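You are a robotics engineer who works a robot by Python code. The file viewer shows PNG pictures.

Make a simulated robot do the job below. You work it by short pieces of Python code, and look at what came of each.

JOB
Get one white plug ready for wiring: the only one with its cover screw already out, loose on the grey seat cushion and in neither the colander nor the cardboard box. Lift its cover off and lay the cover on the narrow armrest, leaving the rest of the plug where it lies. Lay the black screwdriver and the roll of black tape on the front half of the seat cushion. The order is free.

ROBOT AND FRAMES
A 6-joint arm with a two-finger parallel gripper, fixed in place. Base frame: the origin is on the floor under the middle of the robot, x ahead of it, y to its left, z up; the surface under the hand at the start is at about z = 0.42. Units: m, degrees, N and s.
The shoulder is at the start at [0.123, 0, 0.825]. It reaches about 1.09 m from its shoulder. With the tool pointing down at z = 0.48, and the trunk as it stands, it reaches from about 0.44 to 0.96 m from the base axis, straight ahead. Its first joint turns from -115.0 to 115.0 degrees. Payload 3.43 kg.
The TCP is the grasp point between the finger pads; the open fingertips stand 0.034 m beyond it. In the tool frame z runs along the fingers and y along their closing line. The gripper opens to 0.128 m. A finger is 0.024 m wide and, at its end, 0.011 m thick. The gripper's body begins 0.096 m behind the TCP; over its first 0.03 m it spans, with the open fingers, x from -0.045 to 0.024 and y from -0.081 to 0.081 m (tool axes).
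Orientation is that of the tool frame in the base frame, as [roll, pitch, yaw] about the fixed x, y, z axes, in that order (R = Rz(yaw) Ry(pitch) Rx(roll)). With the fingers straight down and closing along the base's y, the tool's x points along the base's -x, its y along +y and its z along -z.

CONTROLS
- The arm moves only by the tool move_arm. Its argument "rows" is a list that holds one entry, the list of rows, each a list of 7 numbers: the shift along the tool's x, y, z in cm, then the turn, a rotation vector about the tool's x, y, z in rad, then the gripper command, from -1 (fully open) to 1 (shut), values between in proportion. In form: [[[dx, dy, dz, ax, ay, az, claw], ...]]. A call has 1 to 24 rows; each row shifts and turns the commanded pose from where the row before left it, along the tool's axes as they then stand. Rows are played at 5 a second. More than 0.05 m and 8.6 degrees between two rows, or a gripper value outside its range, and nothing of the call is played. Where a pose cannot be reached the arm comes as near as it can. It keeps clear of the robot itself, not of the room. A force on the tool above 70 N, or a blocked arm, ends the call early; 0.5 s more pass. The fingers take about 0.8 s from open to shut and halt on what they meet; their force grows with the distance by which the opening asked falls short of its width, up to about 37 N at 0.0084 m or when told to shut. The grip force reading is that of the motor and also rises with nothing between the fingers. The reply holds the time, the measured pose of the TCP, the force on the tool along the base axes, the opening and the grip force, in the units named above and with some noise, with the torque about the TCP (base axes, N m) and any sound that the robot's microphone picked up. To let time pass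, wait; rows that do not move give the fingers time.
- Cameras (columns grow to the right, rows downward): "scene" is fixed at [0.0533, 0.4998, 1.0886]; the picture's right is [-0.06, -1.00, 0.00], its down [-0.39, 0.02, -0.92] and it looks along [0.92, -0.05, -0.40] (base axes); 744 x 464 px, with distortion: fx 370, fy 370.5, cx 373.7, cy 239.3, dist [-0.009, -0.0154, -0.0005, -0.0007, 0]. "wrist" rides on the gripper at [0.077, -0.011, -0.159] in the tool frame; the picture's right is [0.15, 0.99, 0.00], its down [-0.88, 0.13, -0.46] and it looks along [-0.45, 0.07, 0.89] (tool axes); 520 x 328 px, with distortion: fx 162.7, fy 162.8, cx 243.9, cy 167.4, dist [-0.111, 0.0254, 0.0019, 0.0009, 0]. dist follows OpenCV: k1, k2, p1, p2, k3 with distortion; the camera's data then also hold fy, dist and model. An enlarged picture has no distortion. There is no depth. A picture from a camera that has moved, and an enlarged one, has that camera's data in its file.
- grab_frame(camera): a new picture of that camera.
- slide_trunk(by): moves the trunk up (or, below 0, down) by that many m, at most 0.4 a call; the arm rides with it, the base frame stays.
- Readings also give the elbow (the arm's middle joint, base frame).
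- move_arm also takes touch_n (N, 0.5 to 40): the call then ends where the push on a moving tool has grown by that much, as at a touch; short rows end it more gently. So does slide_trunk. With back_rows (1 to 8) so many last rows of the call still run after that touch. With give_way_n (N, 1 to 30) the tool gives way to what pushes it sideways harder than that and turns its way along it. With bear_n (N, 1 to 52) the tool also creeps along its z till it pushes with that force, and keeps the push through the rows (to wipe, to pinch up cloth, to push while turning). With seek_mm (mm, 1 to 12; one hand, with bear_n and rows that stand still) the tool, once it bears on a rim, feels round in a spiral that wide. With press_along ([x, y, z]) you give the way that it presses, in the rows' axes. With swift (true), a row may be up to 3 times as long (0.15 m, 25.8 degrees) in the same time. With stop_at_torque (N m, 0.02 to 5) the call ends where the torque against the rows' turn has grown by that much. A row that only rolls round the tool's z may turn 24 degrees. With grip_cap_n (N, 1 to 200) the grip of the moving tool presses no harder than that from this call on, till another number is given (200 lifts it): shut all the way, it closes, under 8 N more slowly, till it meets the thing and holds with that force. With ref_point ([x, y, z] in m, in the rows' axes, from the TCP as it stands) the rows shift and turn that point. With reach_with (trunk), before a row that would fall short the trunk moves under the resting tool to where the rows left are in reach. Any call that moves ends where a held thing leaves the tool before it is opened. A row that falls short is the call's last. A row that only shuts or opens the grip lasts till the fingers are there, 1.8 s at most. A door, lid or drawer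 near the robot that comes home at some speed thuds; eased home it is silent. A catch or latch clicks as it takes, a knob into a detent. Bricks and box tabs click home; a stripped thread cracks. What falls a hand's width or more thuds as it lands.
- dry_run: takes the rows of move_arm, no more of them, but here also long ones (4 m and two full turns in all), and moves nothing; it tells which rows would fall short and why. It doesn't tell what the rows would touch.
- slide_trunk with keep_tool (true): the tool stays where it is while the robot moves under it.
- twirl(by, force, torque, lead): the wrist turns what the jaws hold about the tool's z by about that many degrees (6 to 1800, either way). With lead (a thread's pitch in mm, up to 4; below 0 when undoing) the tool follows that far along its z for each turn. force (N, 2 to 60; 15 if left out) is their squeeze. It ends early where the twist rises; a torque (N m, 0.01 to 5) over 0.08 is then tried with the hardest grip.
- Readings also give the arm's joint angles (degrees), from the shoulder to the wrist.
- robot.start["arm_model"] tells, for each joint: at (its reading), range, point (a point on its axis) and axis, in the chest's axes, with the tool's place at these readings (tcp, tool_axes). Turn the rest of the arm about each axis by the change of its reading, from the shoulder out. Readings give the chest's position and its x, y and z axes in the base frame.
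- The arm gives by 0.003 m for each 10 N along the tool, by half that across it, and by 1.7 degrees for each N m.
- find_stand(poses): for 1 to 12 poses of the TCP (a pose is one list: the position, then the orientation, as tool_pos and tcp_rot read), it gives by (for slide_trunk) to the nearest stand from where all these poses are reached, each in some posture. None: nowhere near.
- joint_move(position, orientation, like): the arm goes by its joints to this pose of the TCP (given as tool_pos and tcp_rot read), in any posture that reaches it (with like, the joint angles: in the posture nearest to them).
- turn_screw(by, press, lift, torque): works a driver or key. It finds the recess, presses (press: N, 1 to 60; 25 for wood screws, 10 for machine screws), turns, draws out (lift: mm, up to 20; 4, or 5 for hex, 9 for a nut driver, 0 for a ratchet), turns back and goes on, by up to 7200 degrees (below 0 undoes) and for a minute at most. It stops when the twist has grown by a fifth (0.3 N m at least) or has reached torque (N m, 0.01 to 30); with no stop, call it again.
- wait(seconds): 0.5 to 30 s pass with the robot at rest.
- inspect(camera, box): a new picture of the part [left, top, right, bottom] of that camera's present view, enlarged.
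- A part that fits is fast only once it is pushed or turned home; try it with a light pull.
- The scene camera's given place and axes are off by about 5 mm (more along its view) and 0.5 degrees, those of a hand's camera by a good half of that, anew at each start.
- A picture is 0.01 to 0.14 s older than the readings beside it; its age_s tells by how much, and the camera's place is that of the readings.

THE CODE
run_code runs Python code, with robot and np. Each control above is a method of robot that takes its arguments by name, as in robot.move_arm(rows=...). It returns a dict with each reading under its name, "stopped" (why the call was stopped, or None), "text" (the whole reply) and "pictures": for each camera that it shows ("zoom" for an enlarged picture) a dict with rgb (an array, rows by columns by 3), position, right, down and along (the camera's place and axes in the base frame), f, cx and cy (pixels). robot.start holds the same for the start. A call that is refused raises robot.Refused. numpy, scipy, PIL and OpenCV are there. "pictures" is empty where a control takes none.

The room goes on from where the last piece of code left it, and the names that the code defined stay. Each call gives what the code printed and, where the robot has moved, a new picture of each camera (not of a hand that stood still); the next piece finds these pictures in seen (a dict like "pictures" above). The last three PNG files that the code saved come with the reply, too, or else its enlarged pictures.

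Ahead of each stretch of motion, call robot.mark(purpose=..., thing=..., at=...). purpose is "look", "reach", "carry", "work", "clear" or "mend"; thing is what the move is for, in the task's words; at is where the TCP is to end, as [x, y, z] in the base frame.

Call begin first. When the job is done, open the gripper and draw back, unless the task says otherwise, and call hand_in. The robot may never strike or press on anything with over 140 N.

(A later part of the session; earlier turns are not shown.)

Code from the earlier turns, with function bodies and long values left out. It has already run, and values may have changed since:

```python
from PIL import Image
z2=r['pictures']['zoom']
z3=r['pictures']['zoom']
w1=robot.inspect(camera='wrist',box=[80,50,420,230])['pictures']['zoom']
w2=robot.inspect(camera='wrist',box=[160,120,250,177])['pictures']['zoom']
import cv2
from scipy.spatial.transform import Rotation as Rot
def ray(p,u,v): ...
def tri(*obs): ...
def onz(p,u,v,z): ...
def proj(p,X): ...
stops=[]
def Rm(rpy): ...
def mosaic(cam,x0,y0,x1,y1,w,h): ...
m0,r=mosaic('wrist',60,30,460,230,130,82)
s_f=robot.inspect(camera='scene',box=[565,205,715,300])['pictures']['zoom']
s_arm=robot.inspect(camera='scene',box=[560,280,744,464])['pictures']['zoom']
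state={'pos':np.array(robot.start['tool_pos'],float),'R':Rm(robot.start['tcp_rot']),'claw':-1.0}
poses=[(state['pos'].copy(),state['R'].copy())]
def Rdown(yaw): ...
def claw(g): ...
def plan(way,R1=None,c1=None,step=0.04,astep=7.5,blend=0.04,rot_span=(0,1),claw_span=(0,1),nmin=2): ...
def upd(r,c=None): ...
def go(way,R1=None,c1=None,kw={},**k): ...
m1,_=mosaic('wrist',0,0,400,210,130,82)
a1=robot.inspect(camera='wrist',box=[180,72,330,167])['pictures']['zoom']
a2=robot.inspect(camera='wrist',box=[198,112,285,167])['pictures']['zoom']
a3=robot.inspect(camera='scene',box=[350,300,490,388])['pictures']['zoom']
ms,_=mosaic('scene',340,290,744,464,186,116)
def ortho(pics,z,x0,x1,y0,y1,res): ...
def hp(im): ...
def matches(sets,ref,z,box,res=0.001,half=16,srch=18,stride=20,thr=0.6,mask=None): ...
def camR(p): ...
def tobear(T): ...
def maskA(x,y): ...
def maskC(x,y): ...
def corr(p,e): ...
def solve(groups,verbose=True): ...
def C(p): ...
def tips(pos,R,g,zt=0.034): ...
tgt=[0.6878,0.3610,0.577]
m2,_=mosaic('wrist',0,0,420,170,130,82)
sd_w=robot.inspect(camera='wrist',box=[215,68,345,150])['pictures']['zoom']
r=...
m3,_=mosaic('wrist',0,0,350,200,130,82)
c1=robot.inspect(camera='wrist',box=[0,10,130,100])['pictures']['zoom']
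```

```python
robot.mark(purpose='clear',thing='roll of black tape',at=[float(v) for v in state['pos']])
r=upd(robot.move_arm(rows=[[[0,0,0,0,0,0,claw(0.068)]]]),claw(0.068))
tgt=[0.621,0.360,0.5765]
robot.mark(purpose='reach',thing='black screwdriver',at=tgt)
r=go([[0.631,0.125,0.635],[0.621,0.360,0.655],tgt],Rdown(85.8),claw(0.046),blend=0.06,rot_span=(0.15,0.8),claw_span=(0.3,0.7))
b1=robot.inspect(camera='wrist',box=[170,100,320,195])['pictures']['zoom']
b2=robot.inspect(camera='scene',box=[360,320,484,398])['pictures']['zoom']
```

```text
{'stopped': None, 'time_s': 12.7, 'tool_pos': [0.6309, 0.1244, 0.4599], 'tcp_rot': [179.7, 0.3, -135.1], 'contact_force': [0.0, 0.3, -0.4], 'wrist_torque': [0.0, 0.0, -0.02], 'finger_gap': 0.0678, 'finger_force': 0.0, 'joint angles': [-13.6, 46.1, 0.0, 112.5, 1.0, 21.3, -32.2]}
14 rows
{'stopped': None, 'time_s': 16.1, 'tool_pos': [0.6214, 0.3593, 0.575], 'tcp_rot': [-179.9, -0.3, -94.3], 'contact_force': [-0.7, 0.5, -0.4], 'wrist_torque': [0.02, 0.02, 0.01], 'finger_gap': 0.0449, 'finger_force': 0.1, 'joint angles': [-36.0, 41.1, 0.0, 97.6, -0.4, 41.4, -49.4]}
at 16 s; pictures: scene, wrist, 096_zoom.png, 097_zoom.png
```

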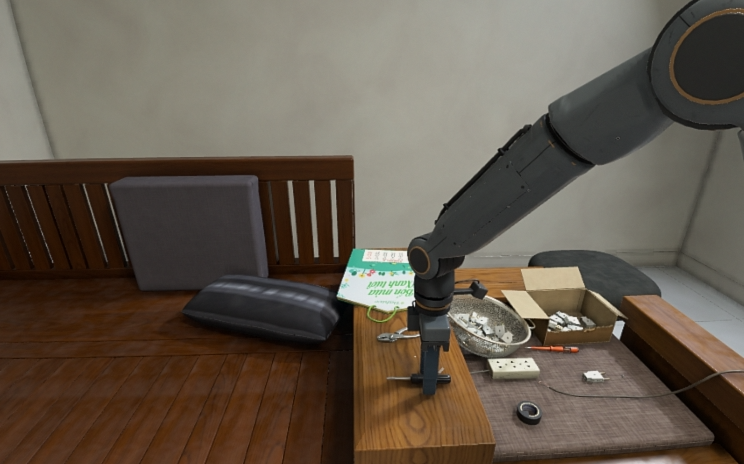

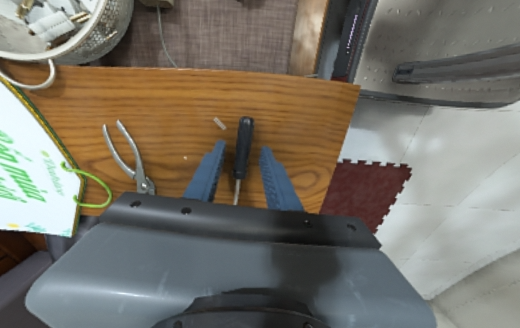

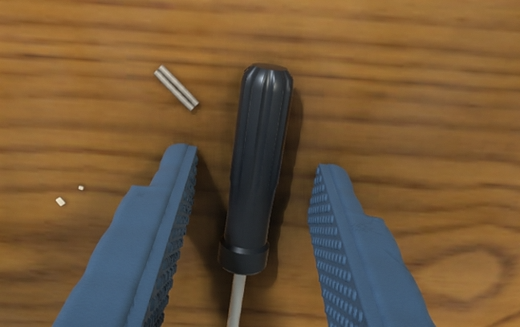

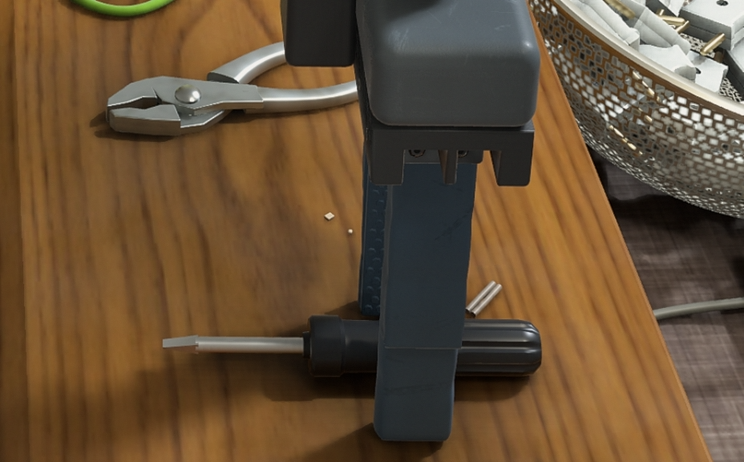

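```python
print('cable',[onz(C(w2),u,v,0.422) for u,v in [(448,161),(400,127),(320,107),(250,90)]])
print('front edge',[onz(C(w1),u,v,0.419) for u,v in [(135,103),(240,119),(330,134)]])
r=upd(robot.move_arm(rows=[[[0,0,0,0,0,0,1]]],grip_cap_n=20),1.0)
zg=state['pos'][2]
if 0.012<r['finger_gap']<0.023:
    zp=zg-0.538+0.4187
    robot.mark(purpose='carry',thing='black screwdriver',at=[0.618,-0.03,float(zp)])
    r=go([[0.621,0.359,0.635],[0.618,0.10,0.625],[0.618,-0.03,0.55],[0.618,-0.03,zp+0.010]],Rdown(88),blend=0.07,rot_span=(0.12,0.85))
    if not r['stopped']:
        r=go([state['pos']-[0,0,0.015]],step=0.003,kw=dict(touch_n=2.5))
b1=robot.inspect(camera='wrist',box=[170,100,320,195])['pictures']['zoom']
b2=robot.inspect(camera='scene',box=[510,360,670,460])['pictures']['zoom']
```

```text
cable [array([0.6974, 0.0322, 0.422 ]), array([ 6.794e-01, -5.000e-04,  4.220e-01]), array([ 0.6738, -0.051 ,  0.422 ]), array([ 0.6692, -0.0944,  0.422 ])]
front edge [array([ 0.5512, -0.2324,  0.419 ]), array([0.5503, 0.0066, 0.419 ]), array([0.5524, 0.2245, 0.419 ])]
{'stopped': None, 'time_s': 17.9, 'tool_pos': [0.6218, 0.3594, 0.5745], 'tcp_rot': [-179.9, 0.1, -94.4], 'contact_force': [-0.6, 1.0, -0.2], 'wrist_torque': [0.04, 0.0, -0.02], 'finger_gap': 0.0171, 'finger_force': 17.6, 'joint angles': [-35.9, 41.0, 0.0, 97.8, 0.0, 41.1, -49.8]}
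16 rows
{'stopped': None, 'time_s': 21.6, 'tool_pos': [0.6186, -0.03, 0.4681], 'tcp_rot': [-180.0, -0.3, -91.7], 'contact_force': [-0.6, -0.4, 0.5], 'wrist_torque': [0.01, -0.05, 0.0], 'finger_gap': 0.0171, 'finger_force': 17.1, 'joint angles': [3.2, 43.4, 0.0, 117.3, -1.3, 19.3, -90.3]}
8 rows
{'stopped': "stopped in row 8: the force on the tool changed by as much as was asked; the commanded pose now lies on the row's line, as far along as the tool got", 'time_s': 23.7, 'tool_pos': [0.6184, -0.0297, 0.4545], 'tcp_rot': [179.9, -0.3, -91.7], 'contact_force': [0.8, -0.2, 0.1], 'wrist_torque': [0.03, 0.01, -0.03], 'finger_gap': 0.0171, 'finger_force': 17.9, 'joint angles': [3.2, 45.1, 0.0, 116.8, -1.2, 18.2, -90.4]}
at 24 s; pictures: scene, wrist, 102_zoom.png, 103_zoom.png
```

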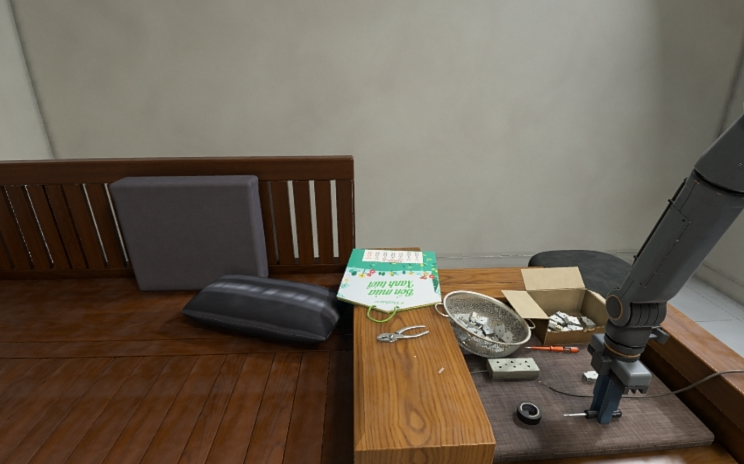

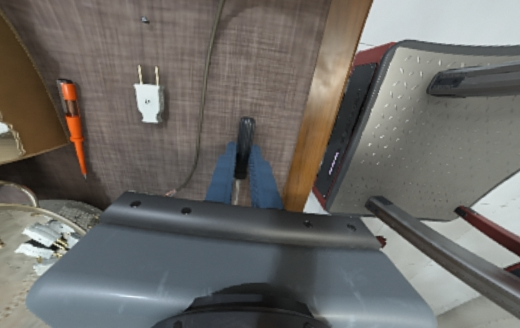

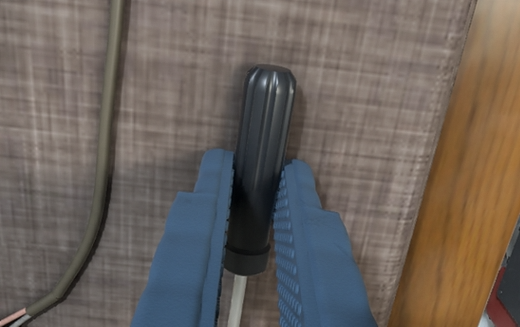

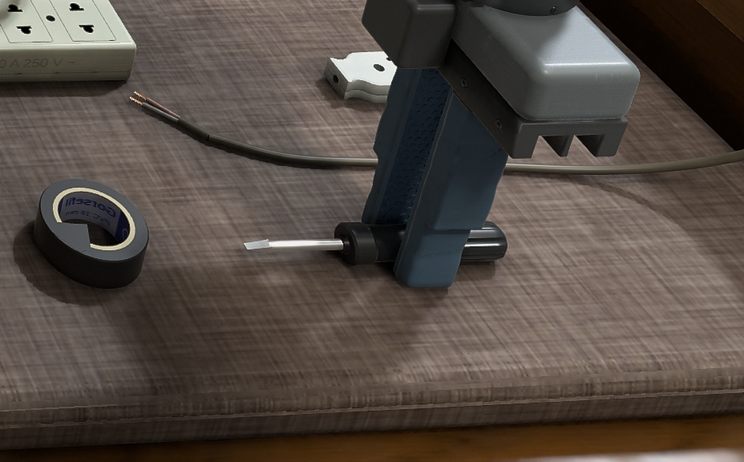

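```python
poses.append((state['pos'].copy(),state['R'].copy()))
m4,_=mosaic('wrist',30,0,350,200,130,82);stops.append(m4)
sets={'s':ms,'w0':m0,'w1':m1,'w2':m2,'w3':m3,'w4':m4}
def tobear2(T):
    out=[]
    for tr in T:
        o={}
        for k,X in tr.items():
            p=cs[k][0];d=camR(p).T@(X-p['position']);o[k]=d/np.linalg.norm(d)
        out.append(o)
    return out
cs={k:[C(p) for p in v] for k,v in sets.items()}
TA=tobear2(matches({k:cs[k] for k in ('s','w0','w1','w2')},'w1',0.538,(0.44,0.82,0.23,0.55),mask=maskA,stride=16,srch=7))
TC=tobear2(matches(cs,'w0',0.419,(0.52,0.88,-0.3,0.26),mask=maskC,thr=0.55,srch=7))
print(len(TA),len(TC),{k:sum(k in t for t in TC) for k in sets})
cal,X,gi=solve([TA,TC])
d1=robot.inspect(camera='wrist',box=[95,60,205,130])['pictures']['zoom']
d2=robot.inspect(camera='wrist',box=[110,78,190,128])['pictures']['zoom']
Image.fromarray(d2['rgb']).resize((1560,981),Image.BICUBIC).save('d2.png')
Image.fromarray(c1['rgb']).resize((1560,981),Image.BICUBIC).save('c1.png')
Image.fromarray(z2['rgb'][160:270,230:430]).resize((1200,660),Image.BICUBIC).save('z2.png')
```

```text
84 101 {'s': 101, 'w0': 101, 'w1': 44, 'w2': 25, 'w3': 39, 'w4': 36}
scene [ 2.9 -4.9  5. ] [ 0.22 -0.16 -0.16] wrist [ 1.3 -0.7 -0.1] [-0.07 -0.02  0.07] sd [1.6 3.2 1.8 2.  1.5 1.1 0.7 1.6 2.7 1.8 1.4 1.7]
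res mm 0.09467585875133461
z [0.5368 0.5378 0.5382]
z [0.4181 0.4183 0.4184]
at 24 s; pictures: d2.png, c1.png, z2.png
```

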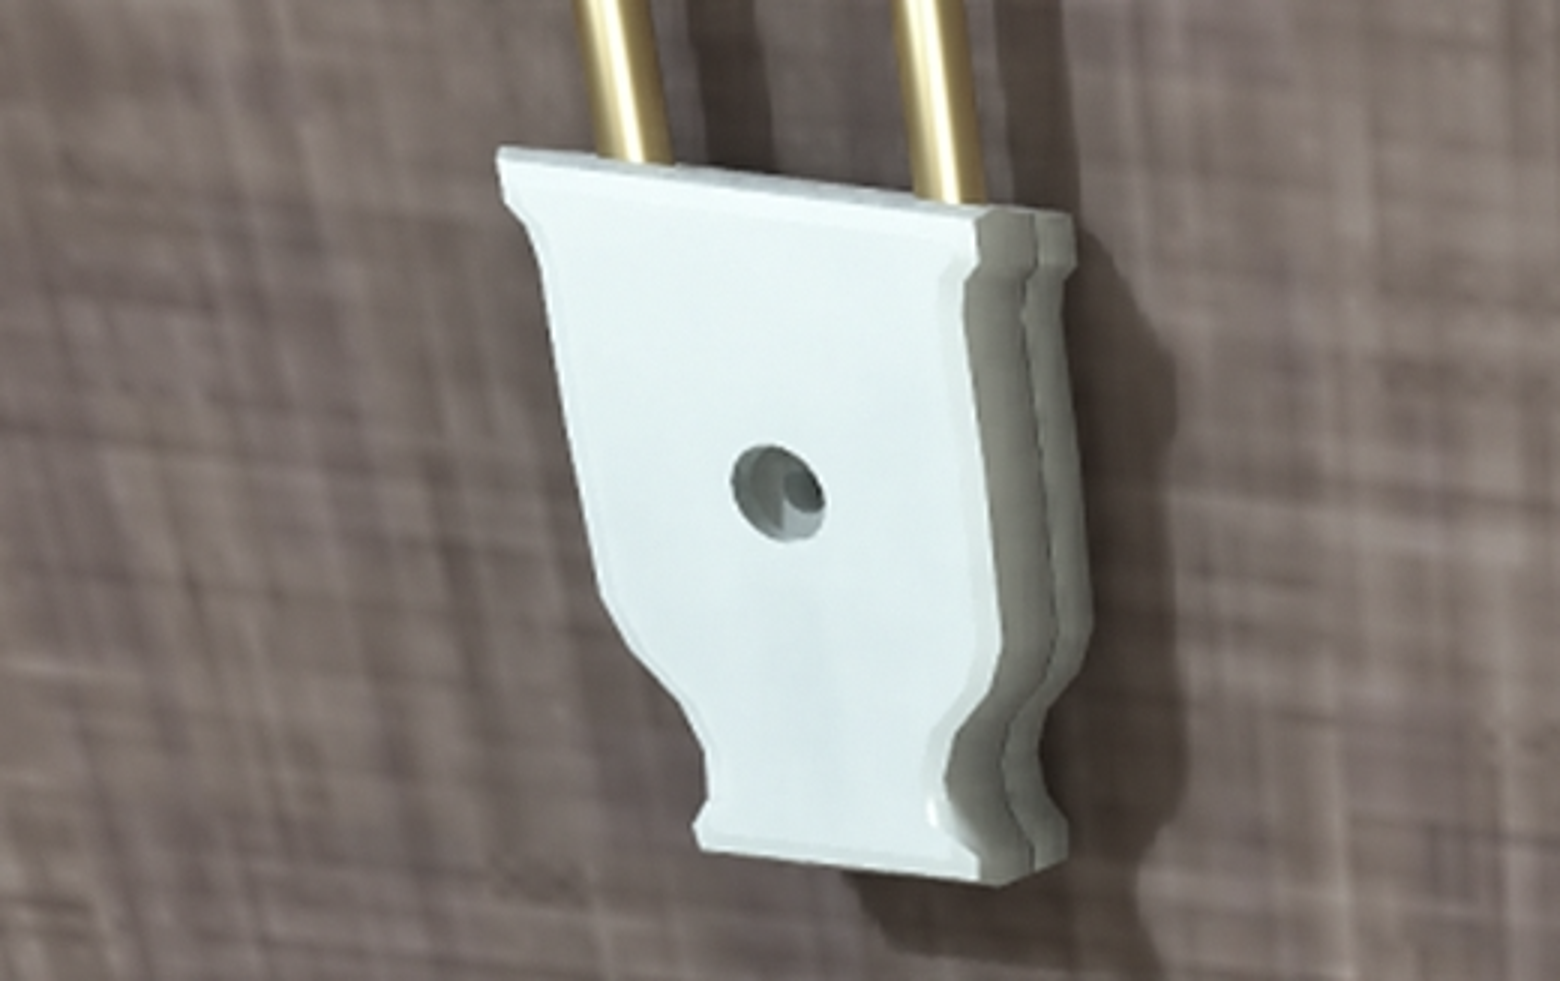

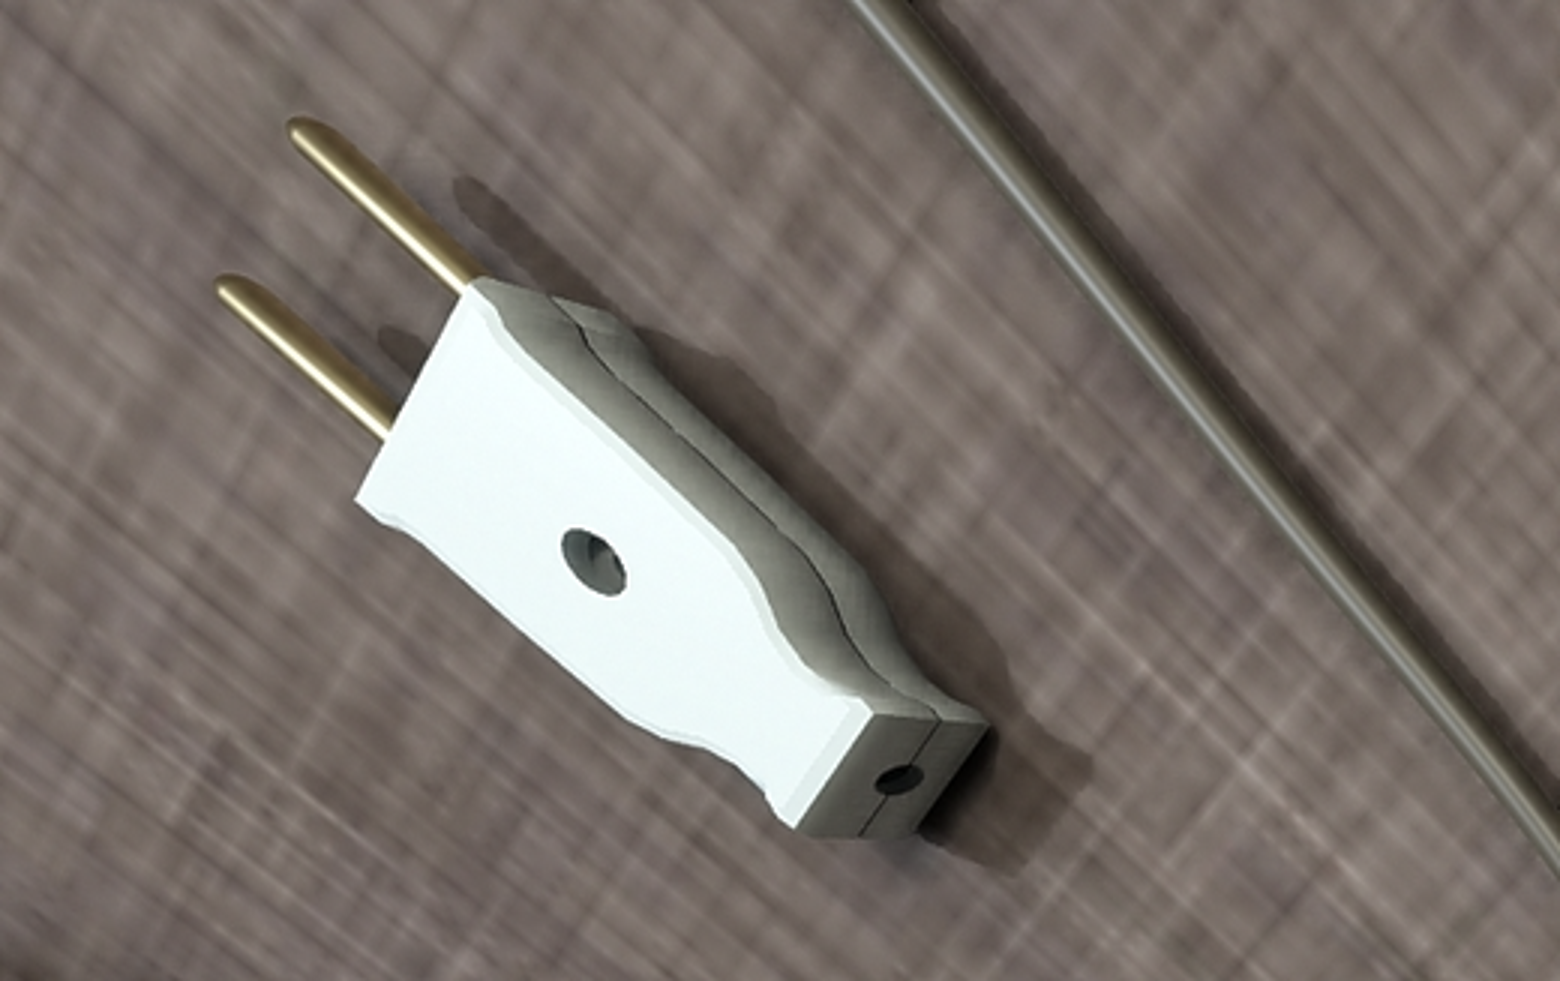

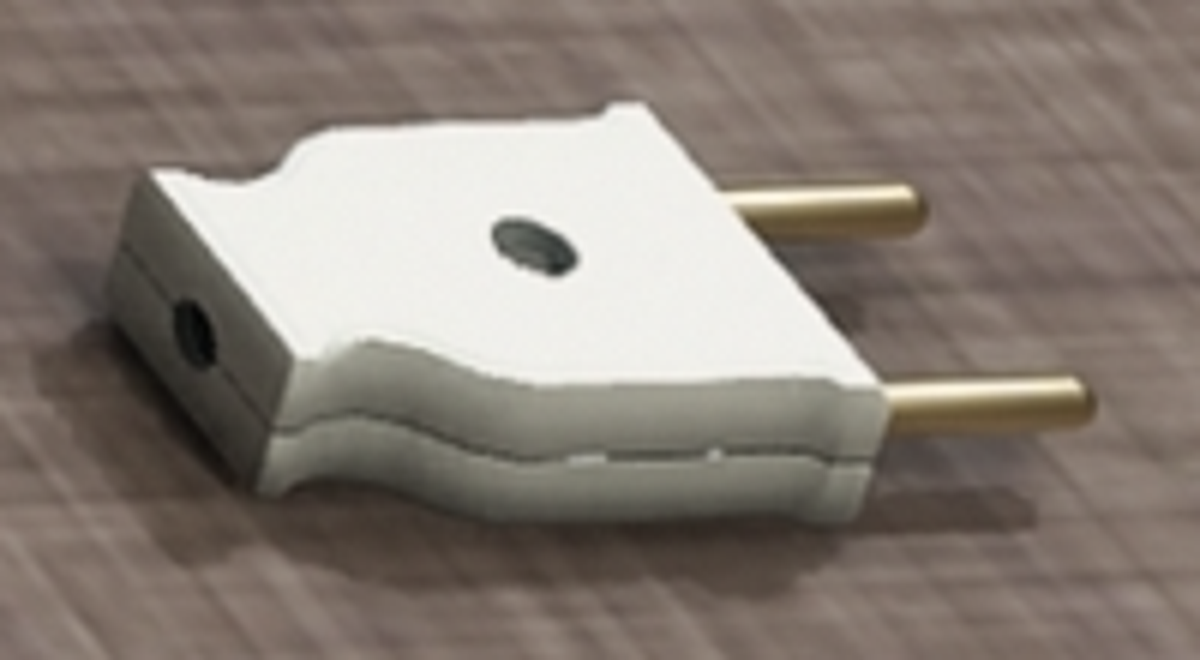

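```python
D=lambda u,v:(C(d2),(u+.5)/3-.5,(v+.5)/3-.5)
Cc=lambda u,v:(C(c1),(u+.5)/3-.5,(v+.5)/3-.5)
Z=lambda u,v:(C(z2),230+(u+.5)/6-.5,160+(v+.5)/6-.5)
print('hole',tri(D(779,493),Cc(594,562),Z(535,246)))
print('seam rear near',tri(D(1033,872),Cc(937,721),Z(273,432)))
print('seam front near',tri(D(1033,210),Cc(551,296),Z(872,465)))
print('seam rear far',tri(Cc(860,835),Z(124,245)))
print('top rear near',tri(D(997,885),Cc(876,713),Z(296,360)))
print('top rear far',tri(D(700,848),Cc(796,828),Z(151,172)))
print('top front far',tri(D(498,150),Cc(356,498),Z(642,103)))
print('top front near',tri(D(993,205),Cc(482,278),Z(890,392)))
print('bot rear near',tri(D(1067,858),Cc(991,727),Z(254,494)))
o=ortho([C(d1)],0.432,0.70,0.76,-0.13,-0.05,0.0001)[0]
Image.fromarray(o).save('o1.png')
print('narrow arm cable',tri((C(s_arm),630,227),(C(w1),93,132)))
for z in (0.538,):
    print([onz(C(s_arm),u,v,z) for u,v in [(379,39),(461,37),(744,343),(744,237),(630,227),(744,233)]])
    print([onz(C(w1),u,v,z) for u,v in [(18,51),(82,60),(108,205),(67,235),(93,132),(28,112)]])
ims=[ortho(cs[k],0.538,0.45,0.95,-0.45,-0.2,0.001)[0] for k in ('s','w0')]
Image.fromarray(np.hstack(ims)).save('o2.png')
```

```text
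hole (array([ 0.7299, -0.0828,  0.4324]), [0.0003, 0.0004, 0.0001])
seam rear near (array([ 0.7205, -0.0594,  0.4255]), [0.0004, 0.0006, 0.0002])
seam front near (array([ 0.7156, -0.1003,  0.425 ]), [0.0002, 0.0003, 0.0002])
seam rear far (array([ 0.7407, -0.0607,  0.4235]), [0.0003, 0.0003])
top rear near (array([ 0.7203, -0.0596,  0.4319]), [0.0008, 0.0007, 0.0001])
top rear far (array([ 0.7389, -0.06  ,  0.4318]), [0.0002, 0.0003, 0.0001])
top front far (array([ 0.744 , -0.1   ,  0.4315]), [0.0004, 0.0003, 0.0001])
top front near (array([ 0.7156, -0.1003,  0.4309]), [0.0006, 0.0005, 0.0005])
bot rear near (array([ 0.7206, -0.0593,  0.4197]), [0.0001, 0.0004, 0.0003])
narrow arm cable (array([ 0.5995, -0.2552,  0.5455]), [0.0017, 0.0017])
[array([ 0.9123, -0.2572,  0.538 ]), array([ 0.9118, -0.3583,  0.538 ]), array([ 0.4899, -0.2411,  0.538 ]), array([ 0.5902, -0.3541,  0.538 ]), array([ 0.6063, -0.2675,  0.538 ]), array([ 0.5946, -0.359 ,  0.538 ])]
[array([ 0.4906, -0.3553,  0.538 ]), array([ 0.4882, -0.2559,  0.538 ]), array([ 0.756 , -0.2544,  0.538 ]), array([ 0.8517, -0.3621,  0.538 ]), array([ 0.6023, -0.2588,  0.538 ]), array([ 0.5836, -0.3681,  0.538 ])]
at 24 s; pictures: o1.png, o2.png
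```

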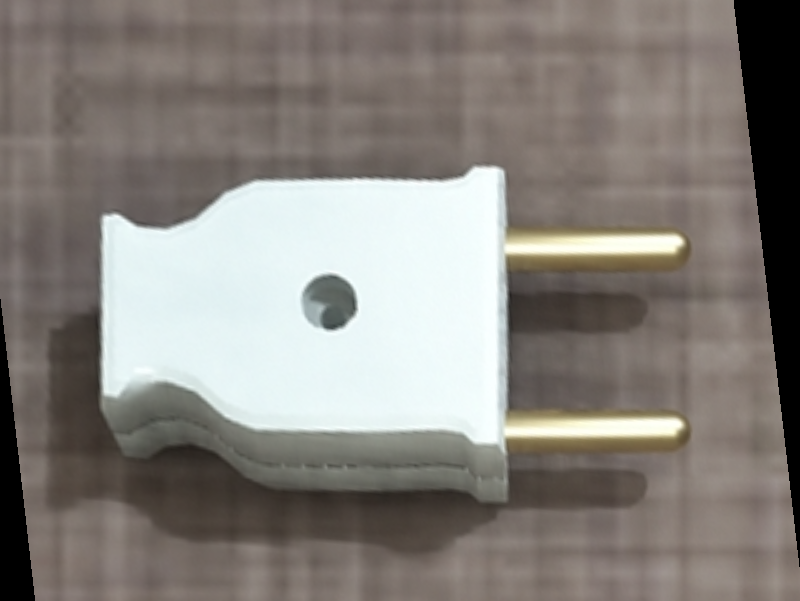

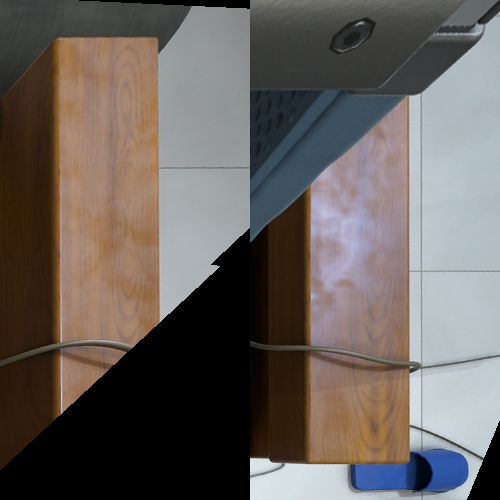

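```python
robot.mark(purpose='clear',thing='black screwdriver',at=[float(v) for v in state['pos']])
r=upd(robot.move_arm(rows=[[[0,0,0,0,0,0,claw(0.024)],[0,0,0,0,0,0,claw(0.042)]]]),claw(0.042))
tgt=[0.7297,-0.082,0.474]
robot.mark(purpose='reach',thing="white plug's cover",at=[0.7297,-0.082,0.4613])
r=go([[0.6184,-0.0297,0.515],[0.7297,-0.082,0.515],tgt],Rdown(90.3),blend=0.035,step=0.025,rot_span=(0.2,0.8))
e1=robot.inspect(camera='wrist',box=[198,120,285,175])['pictures']['zoom']
e2=robot.inspect(camera='scene',box=[540,340,664,418])['pictures']['zoom']
```

```text
{'stopped': None, 'time_s': 24.6, 'tool_pos': [0.6184, -0.0296, 0.4542], 'tcp_rot': [179.9, -0.4, -91.7], 'contact_force': [0.2, 0.1, -0.7], 'wrist_torque': [-0.01, 0.01, -0.03], 'finger_gap': 0.0427, 'finger_force': 0.1, 'joint angles': [3.2, 45.1, 0.0, 116.7, -1.1, 18.2, -90.5]}
11 rows
{'stopped': None, 'time_s': 27.2, 'tool_pos': [0.7319, -0.0818, 0.4755], 'tcp_rot': [-179.7, 0.3, -90.1], 'contact_force': [-0.4, -0.4, -0.5], 'wrist_torque': [-0.03, 0.02, -0.01], 'finger_gap': 0.0427, 'finger_force': 0.1, 'joint angles': [7.9, 50.9, 0.0, 96.5, 0.6, 32.2, -98.3]}
at 27 s; pictures: scene, wrist, 118_zoom.png, 119_zoom.png
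```

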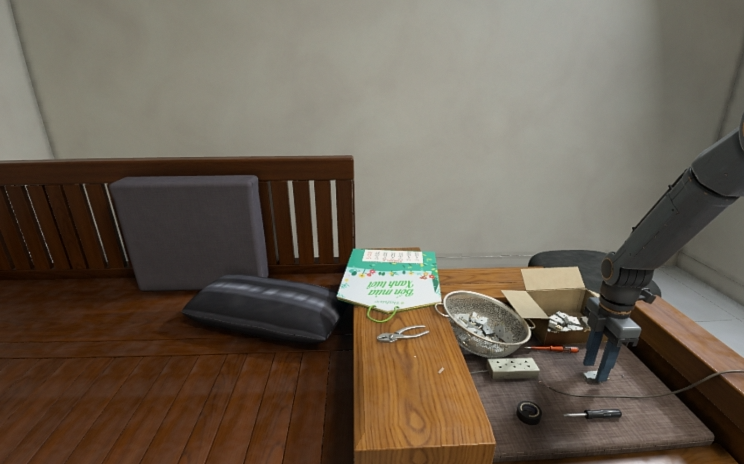

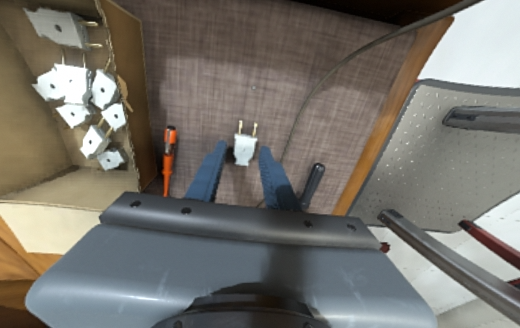

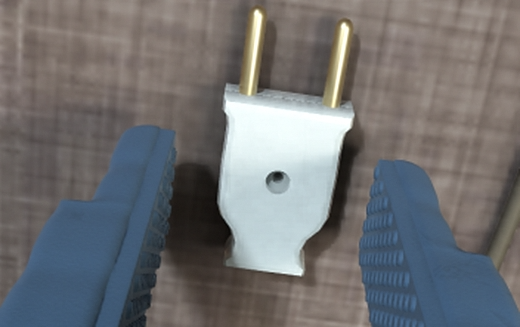

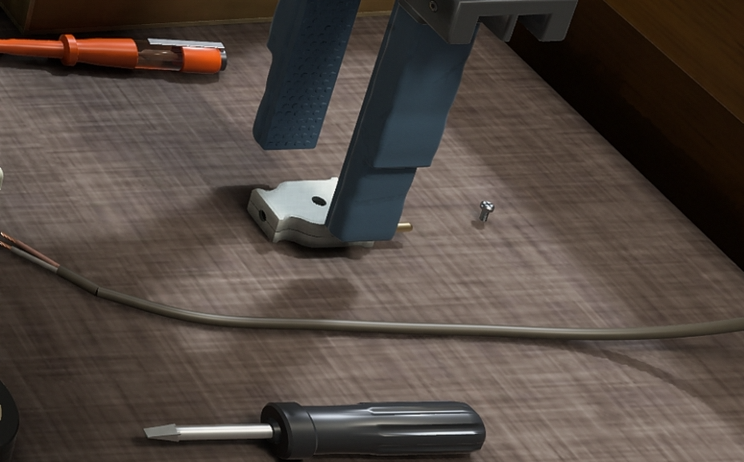

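```python
def overlay(p,pts,name,crop=None,s=3):
    im=cv2.resize(np.ascontiguousarray(p['rgb']).astype(np.uint8),None,fx=s,fy=s,interpolation=cv2.INTER_CUBIC)
    im=(255*(im/255.)**0.7).astype(np.uint8)
    for u,v in proj(C(p),pts): cv2.drawMarker(im,(int(round((u+.5)*s-.5)),int(round((v+.5)*s-.5))),(255,0,0),cv2.MARKER_CROSS,12,1)
    if crop: im=im[crop[1]*s:crop[3]*s,crop[0]*s:crop[2]*s]
    Image.fromarray(im).save(name)
pts=np.vstack([tips(state['pos'],state['R'],0.0427),[[0.7299,-0.0828,0.4324]]])
overlay(e1,pts,'o1.png',crop=(80,60,460,320),s=3);overlay(e2,pts,'o2.png',crop=(220,100,450,270),s=5)
print(onz(C(e1),277,182,0.4324))
```

```text
[ 0.7305 -0.0827  0.4324]
at 27 s; pictures: o1.png, o2.png
```

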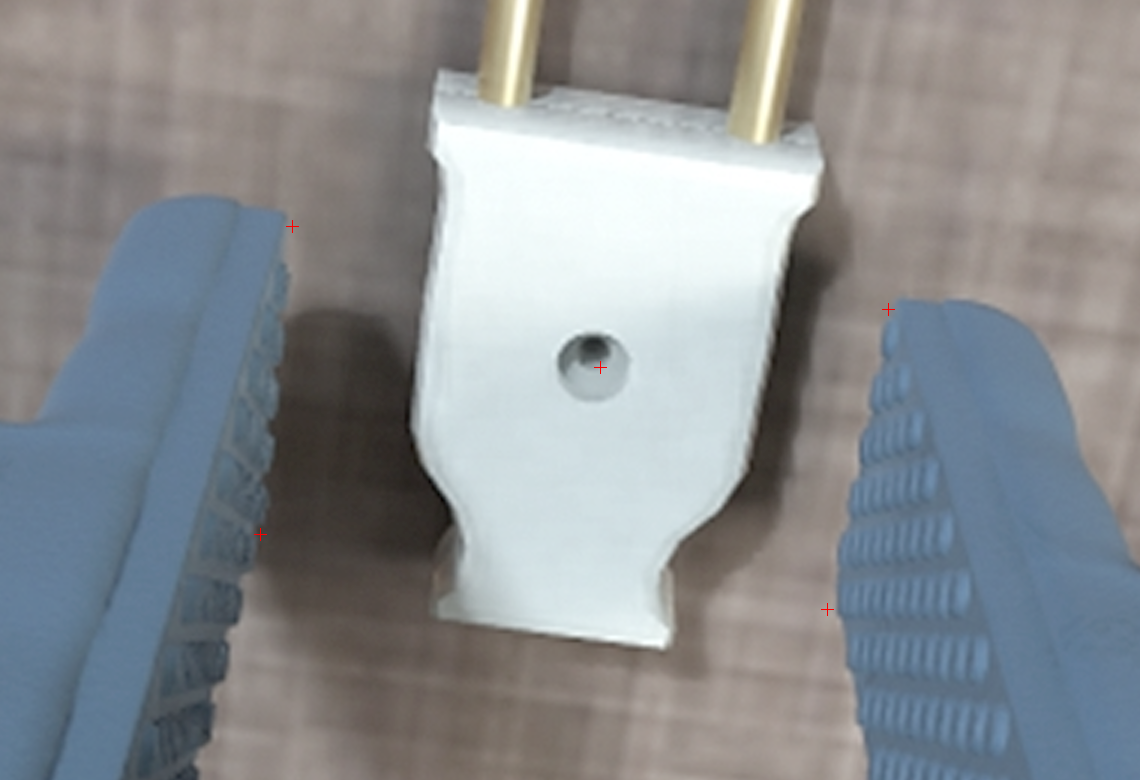

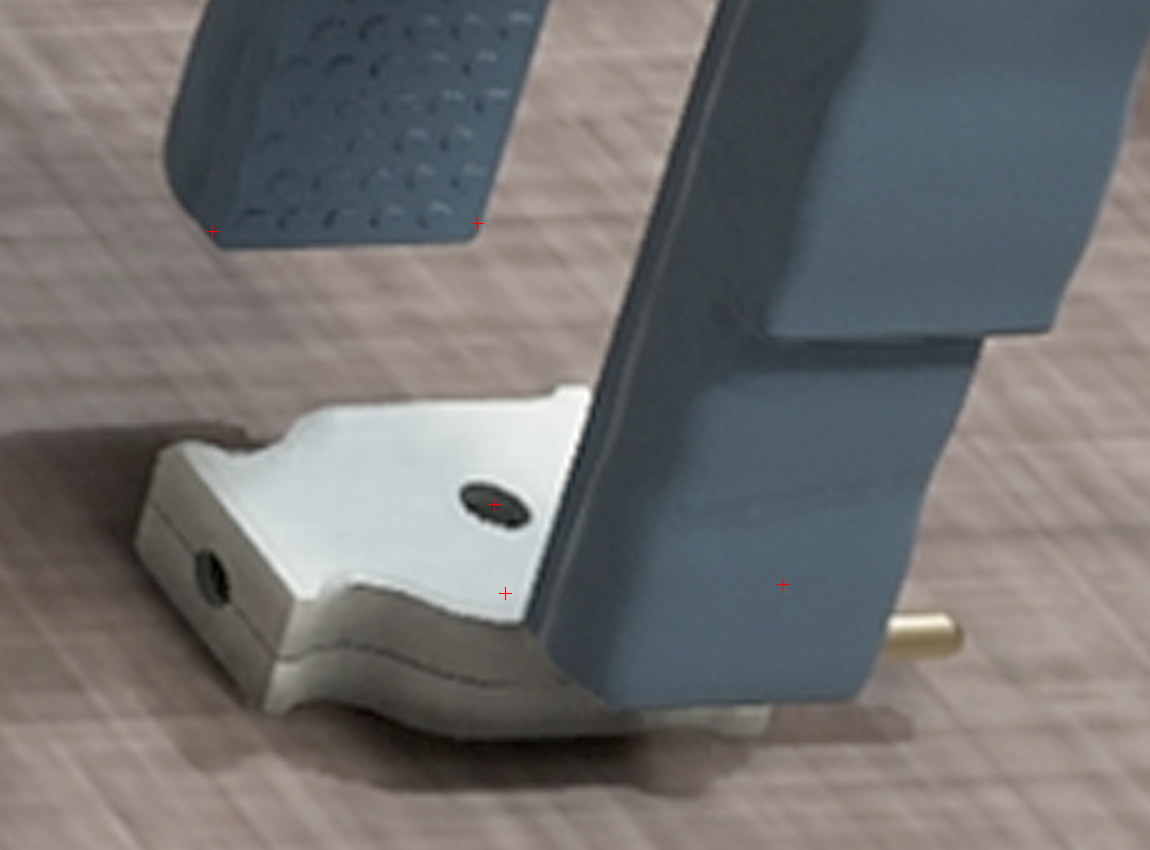

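```python
Xf,res=tri((C(e1),80+(284.5)/3-.5,60+(211.5)/3-.5),(C(e2),220+(473.5)/5-.5,100+(242.5)/5-.5))
print(Xf,res,state['R'].T@(Xf-state['pos']))
print('hole',tri((C(e1),80+(594.5)/3-.5,60+(367.5)/3-.5),(C(e2),220+(494.5)/5-.5,100+(506.5)/5-.5)))
Xf,res=tri((C(w2),199,102),(C(s_f),509,415));print(Xf,res,poses[0][1].T@(Xf-poses[0][0]))
Xf,res=tri((C(a2),91,166),(C(a3),485,149));print(Xf,res,poses[1][1].T@(Xf-poses[1][0]))
```

```text
[ 0.754  -0.094   0.4391] [0.0003, 0.0003] [ 0.01235183 -0.0219307   0.03645115]
hole (array([ 0.7302, -0.0828,  0.4321]), [0.0002, 0.0002])
[ 0.5644 -0.0287  0.7707] [0.0003, 0.0003] [ 0.0109 -0.0643  0.036 ]
[0.6888 0.3205 0.6173] [0.0, 0.0] [ 0.01091998 -0.03946619  0.03538805]
at 27 s; pictures: none, as the robot has not moved
```

```python
tgt=[0.7300,-0.0820,0.4630]
robot.mark(purpose='reach',thing="white plug's cover",at=tgt)
r=go([tgt],step=0.004)
e1=robot.inspect(camera='wrist',box=[198,120,285,175])['pictures']['zoom']
e2=robot.inspect(camera='scene',box=[540,340,664,418])['pictures']['zoom']
pts=np.vstack([tips(state['pos'],state['R'],0.0427,0.036),[[0.7299,-0.0828,0.4324]]])
overlay(e1,pts,'o1.png',crop=(80,60,460,320),s=3);overlay(e2,pts,'o2.png',crop=(210,110,440,280),s=5)
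```

```text
6 rows
{'stopped': None, 'time_s': 28.6, 'tool_pos': [0.7283, -0.0823, 0.4603], 'tcp_rot': [-179.6, 0.3, -89.9], 'contact_force': [0.0, 0.3, 0.4], 'wrist_torque': [0.02, 0.0, -0.01], 'finger_gap': 0.0427, 'finger_force': 0.1, 'joint angles': [7.9, 52.1, 0.0, 96.6, 0.6, 30.9, -98.4]}
at 29 s; pictures: scene, wrist, o1.png, o2.png
```

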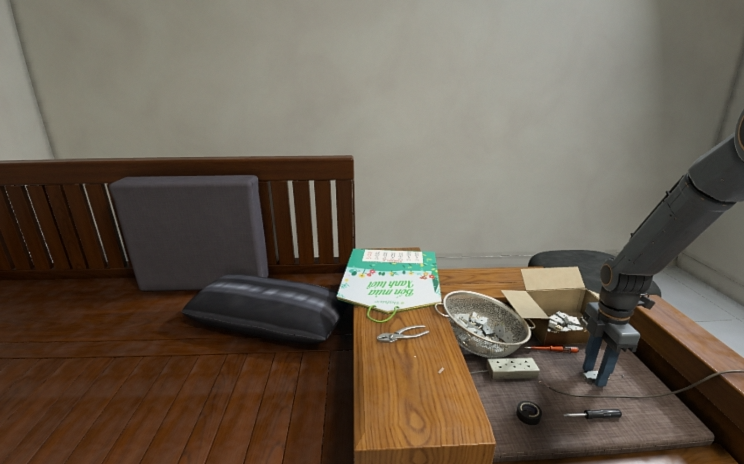

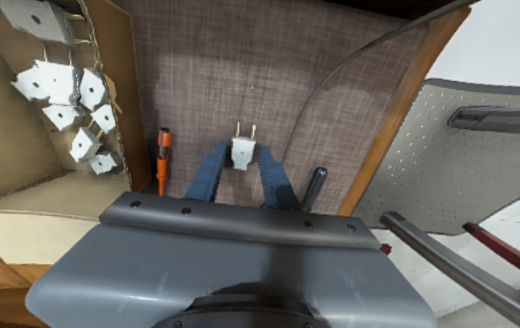

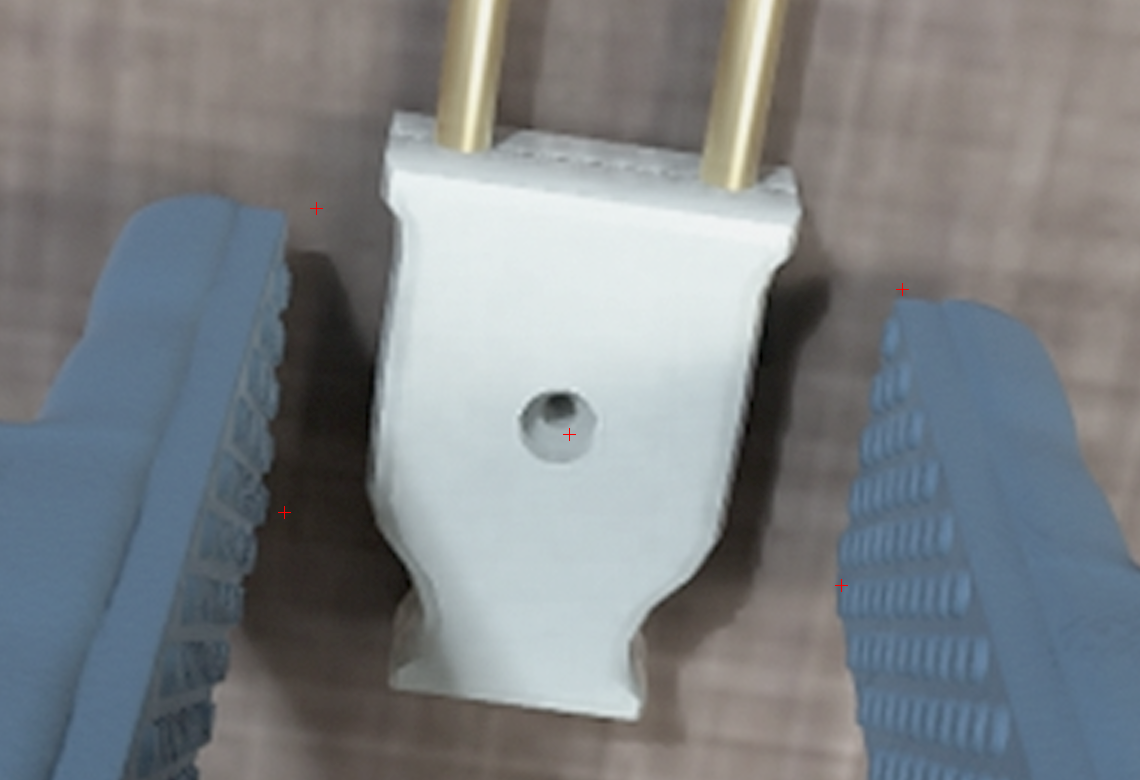

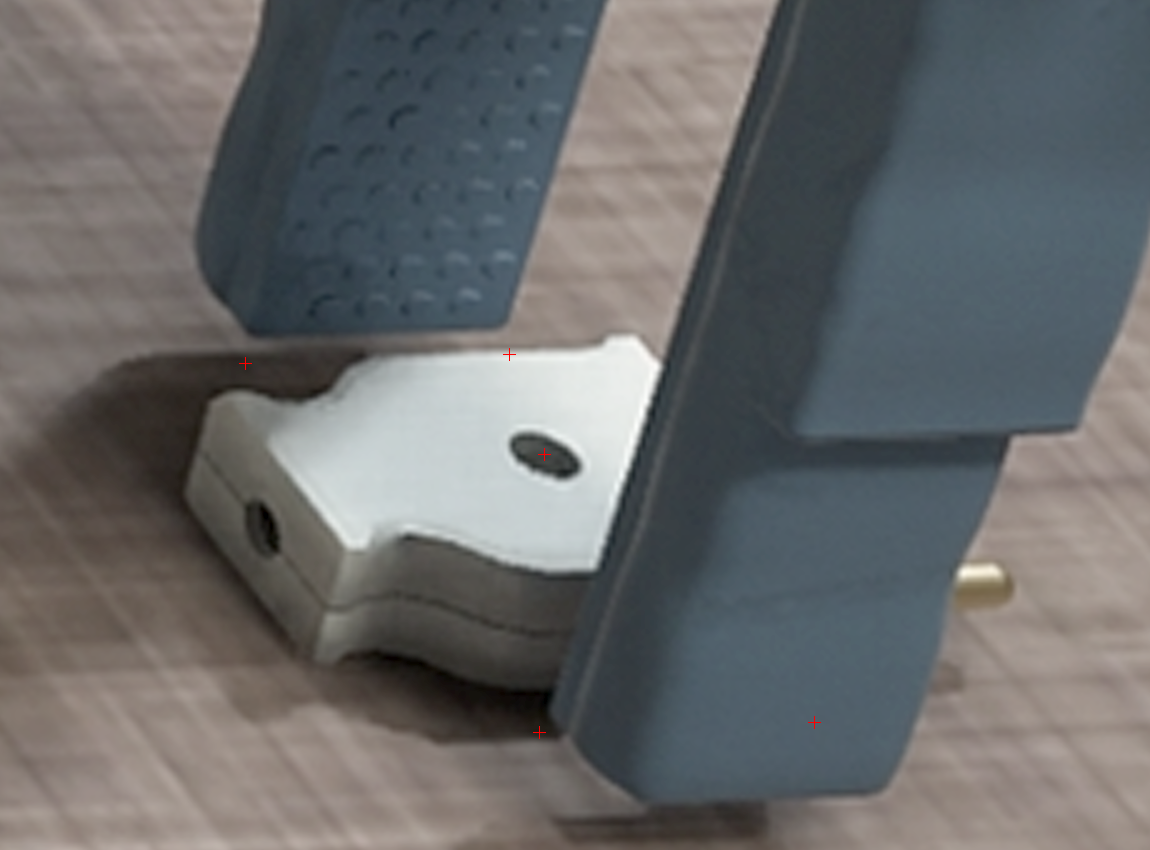

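```python
p0=robot.start['pictures']['wrist']
Rtc=poses[0][1].T@camR(p0);ptc=poses[0][1].T@(np.array(p0['position'])-poses[0][0])
def toolfrom(p):
    R=camR(p)@Rtc.T;return np.array(p['position'])-R@ptc,R
for i in range(3):
    e=robot.inspect(camera='wrist',box=[198,120,285,175])['pictures']['zoom']
    P,R=toolfrom(e);print(P.round(4),Rot.from_matrix(R).as_euler('xyz',degrees=True).round(2))
P,R=toolfrom(e1);print(P)
Xf,res=tri((C(e1),80+(284.5)/3-.5,60+(211.5)/3-.5),(C(e2),210+(506.5)/5-.5,110+(328.5)/5-.5))
print(Xf,res,R.T@(Xf-P))
```

```text
[ 0.7302 -0.0836  0.462 ] [-179.59    0.2   -90.01]
[ 0.7302 -0.0836  0.462 ] [-179.59    0.2   -90.01]
[ 0.7302 -0.0836  0.462 ] [-179.59    0.2   -90.01]
[ 0.7301568  -0.08355008  0.46198717]
[ 0.7518 -0.0942  0.4259] [0.0003, 0.0003] [ 0.01077014 -0.02138569  0.03620482]
at 29 s; pictures: 125_zoom.png, 126_zoom.png, 127_zoom.png
```

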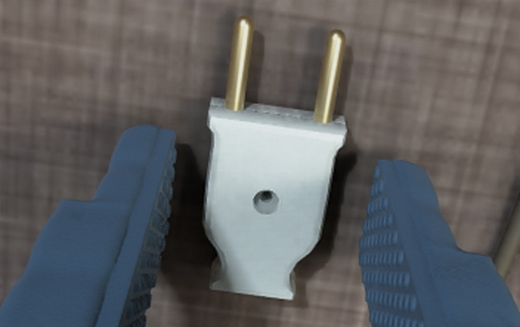

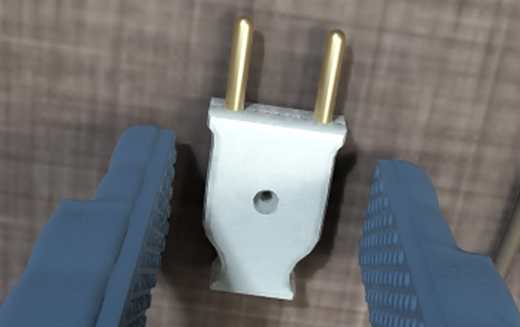

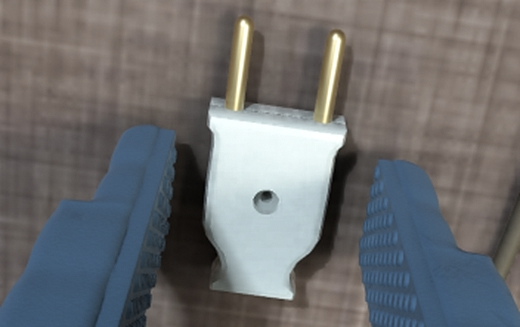

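```python
robot.mark(purpose='reach',thing="white plug's cover",at=[0.7302,-0.0826,0.4632])
r=upd(robot.move_arm(rows=[[[-0.1,0,-0.12,0,0,0,claw(0.034)],[0,0,0,0,0,0,1]]],grip_cap_n=7),1.0)
e1=robot.inspect(camera='wrist',box=[198,120,285,175])['pictures']['zoom']
e2=robot.inspect(camera='scene',box=[540,340,664,418])['pictures']['zoom']
P,R=toolfrom(e1);print(P)
pts=np.vstack([tips(P,R,r['finger_gap'],0.036),[[0.7299,-0.0828,0.4324]]])
overlay(e1,pts,'o1.png',crop=(80,60,460,320),s=3);overlay(e2,pts,'o2.png',crop=(210,110,440,280),s=5)
```

```text
{'stopped': None, 'time_s': 30.3, 'tool_pos': [0.7281, -0.0824, 0.4634], 'tcp_rot': [-179.7, 0.2, -90.1], 'contact_force': [0.0, 0.3, 0.8], 'wrist_torque': [-0.06, -0.01, -0.02], 'finger_gap': 0.0268, 'finger_force': 9.3, 'joint angles': [7.8, 51.9, 0.0, 96.8, 0.5, 31.0, -98.2]}
[ 0.72952826 -0.08264108  0.46430584]
at 30 s; pictures: scene, wrist, o1.png, o2.png
```

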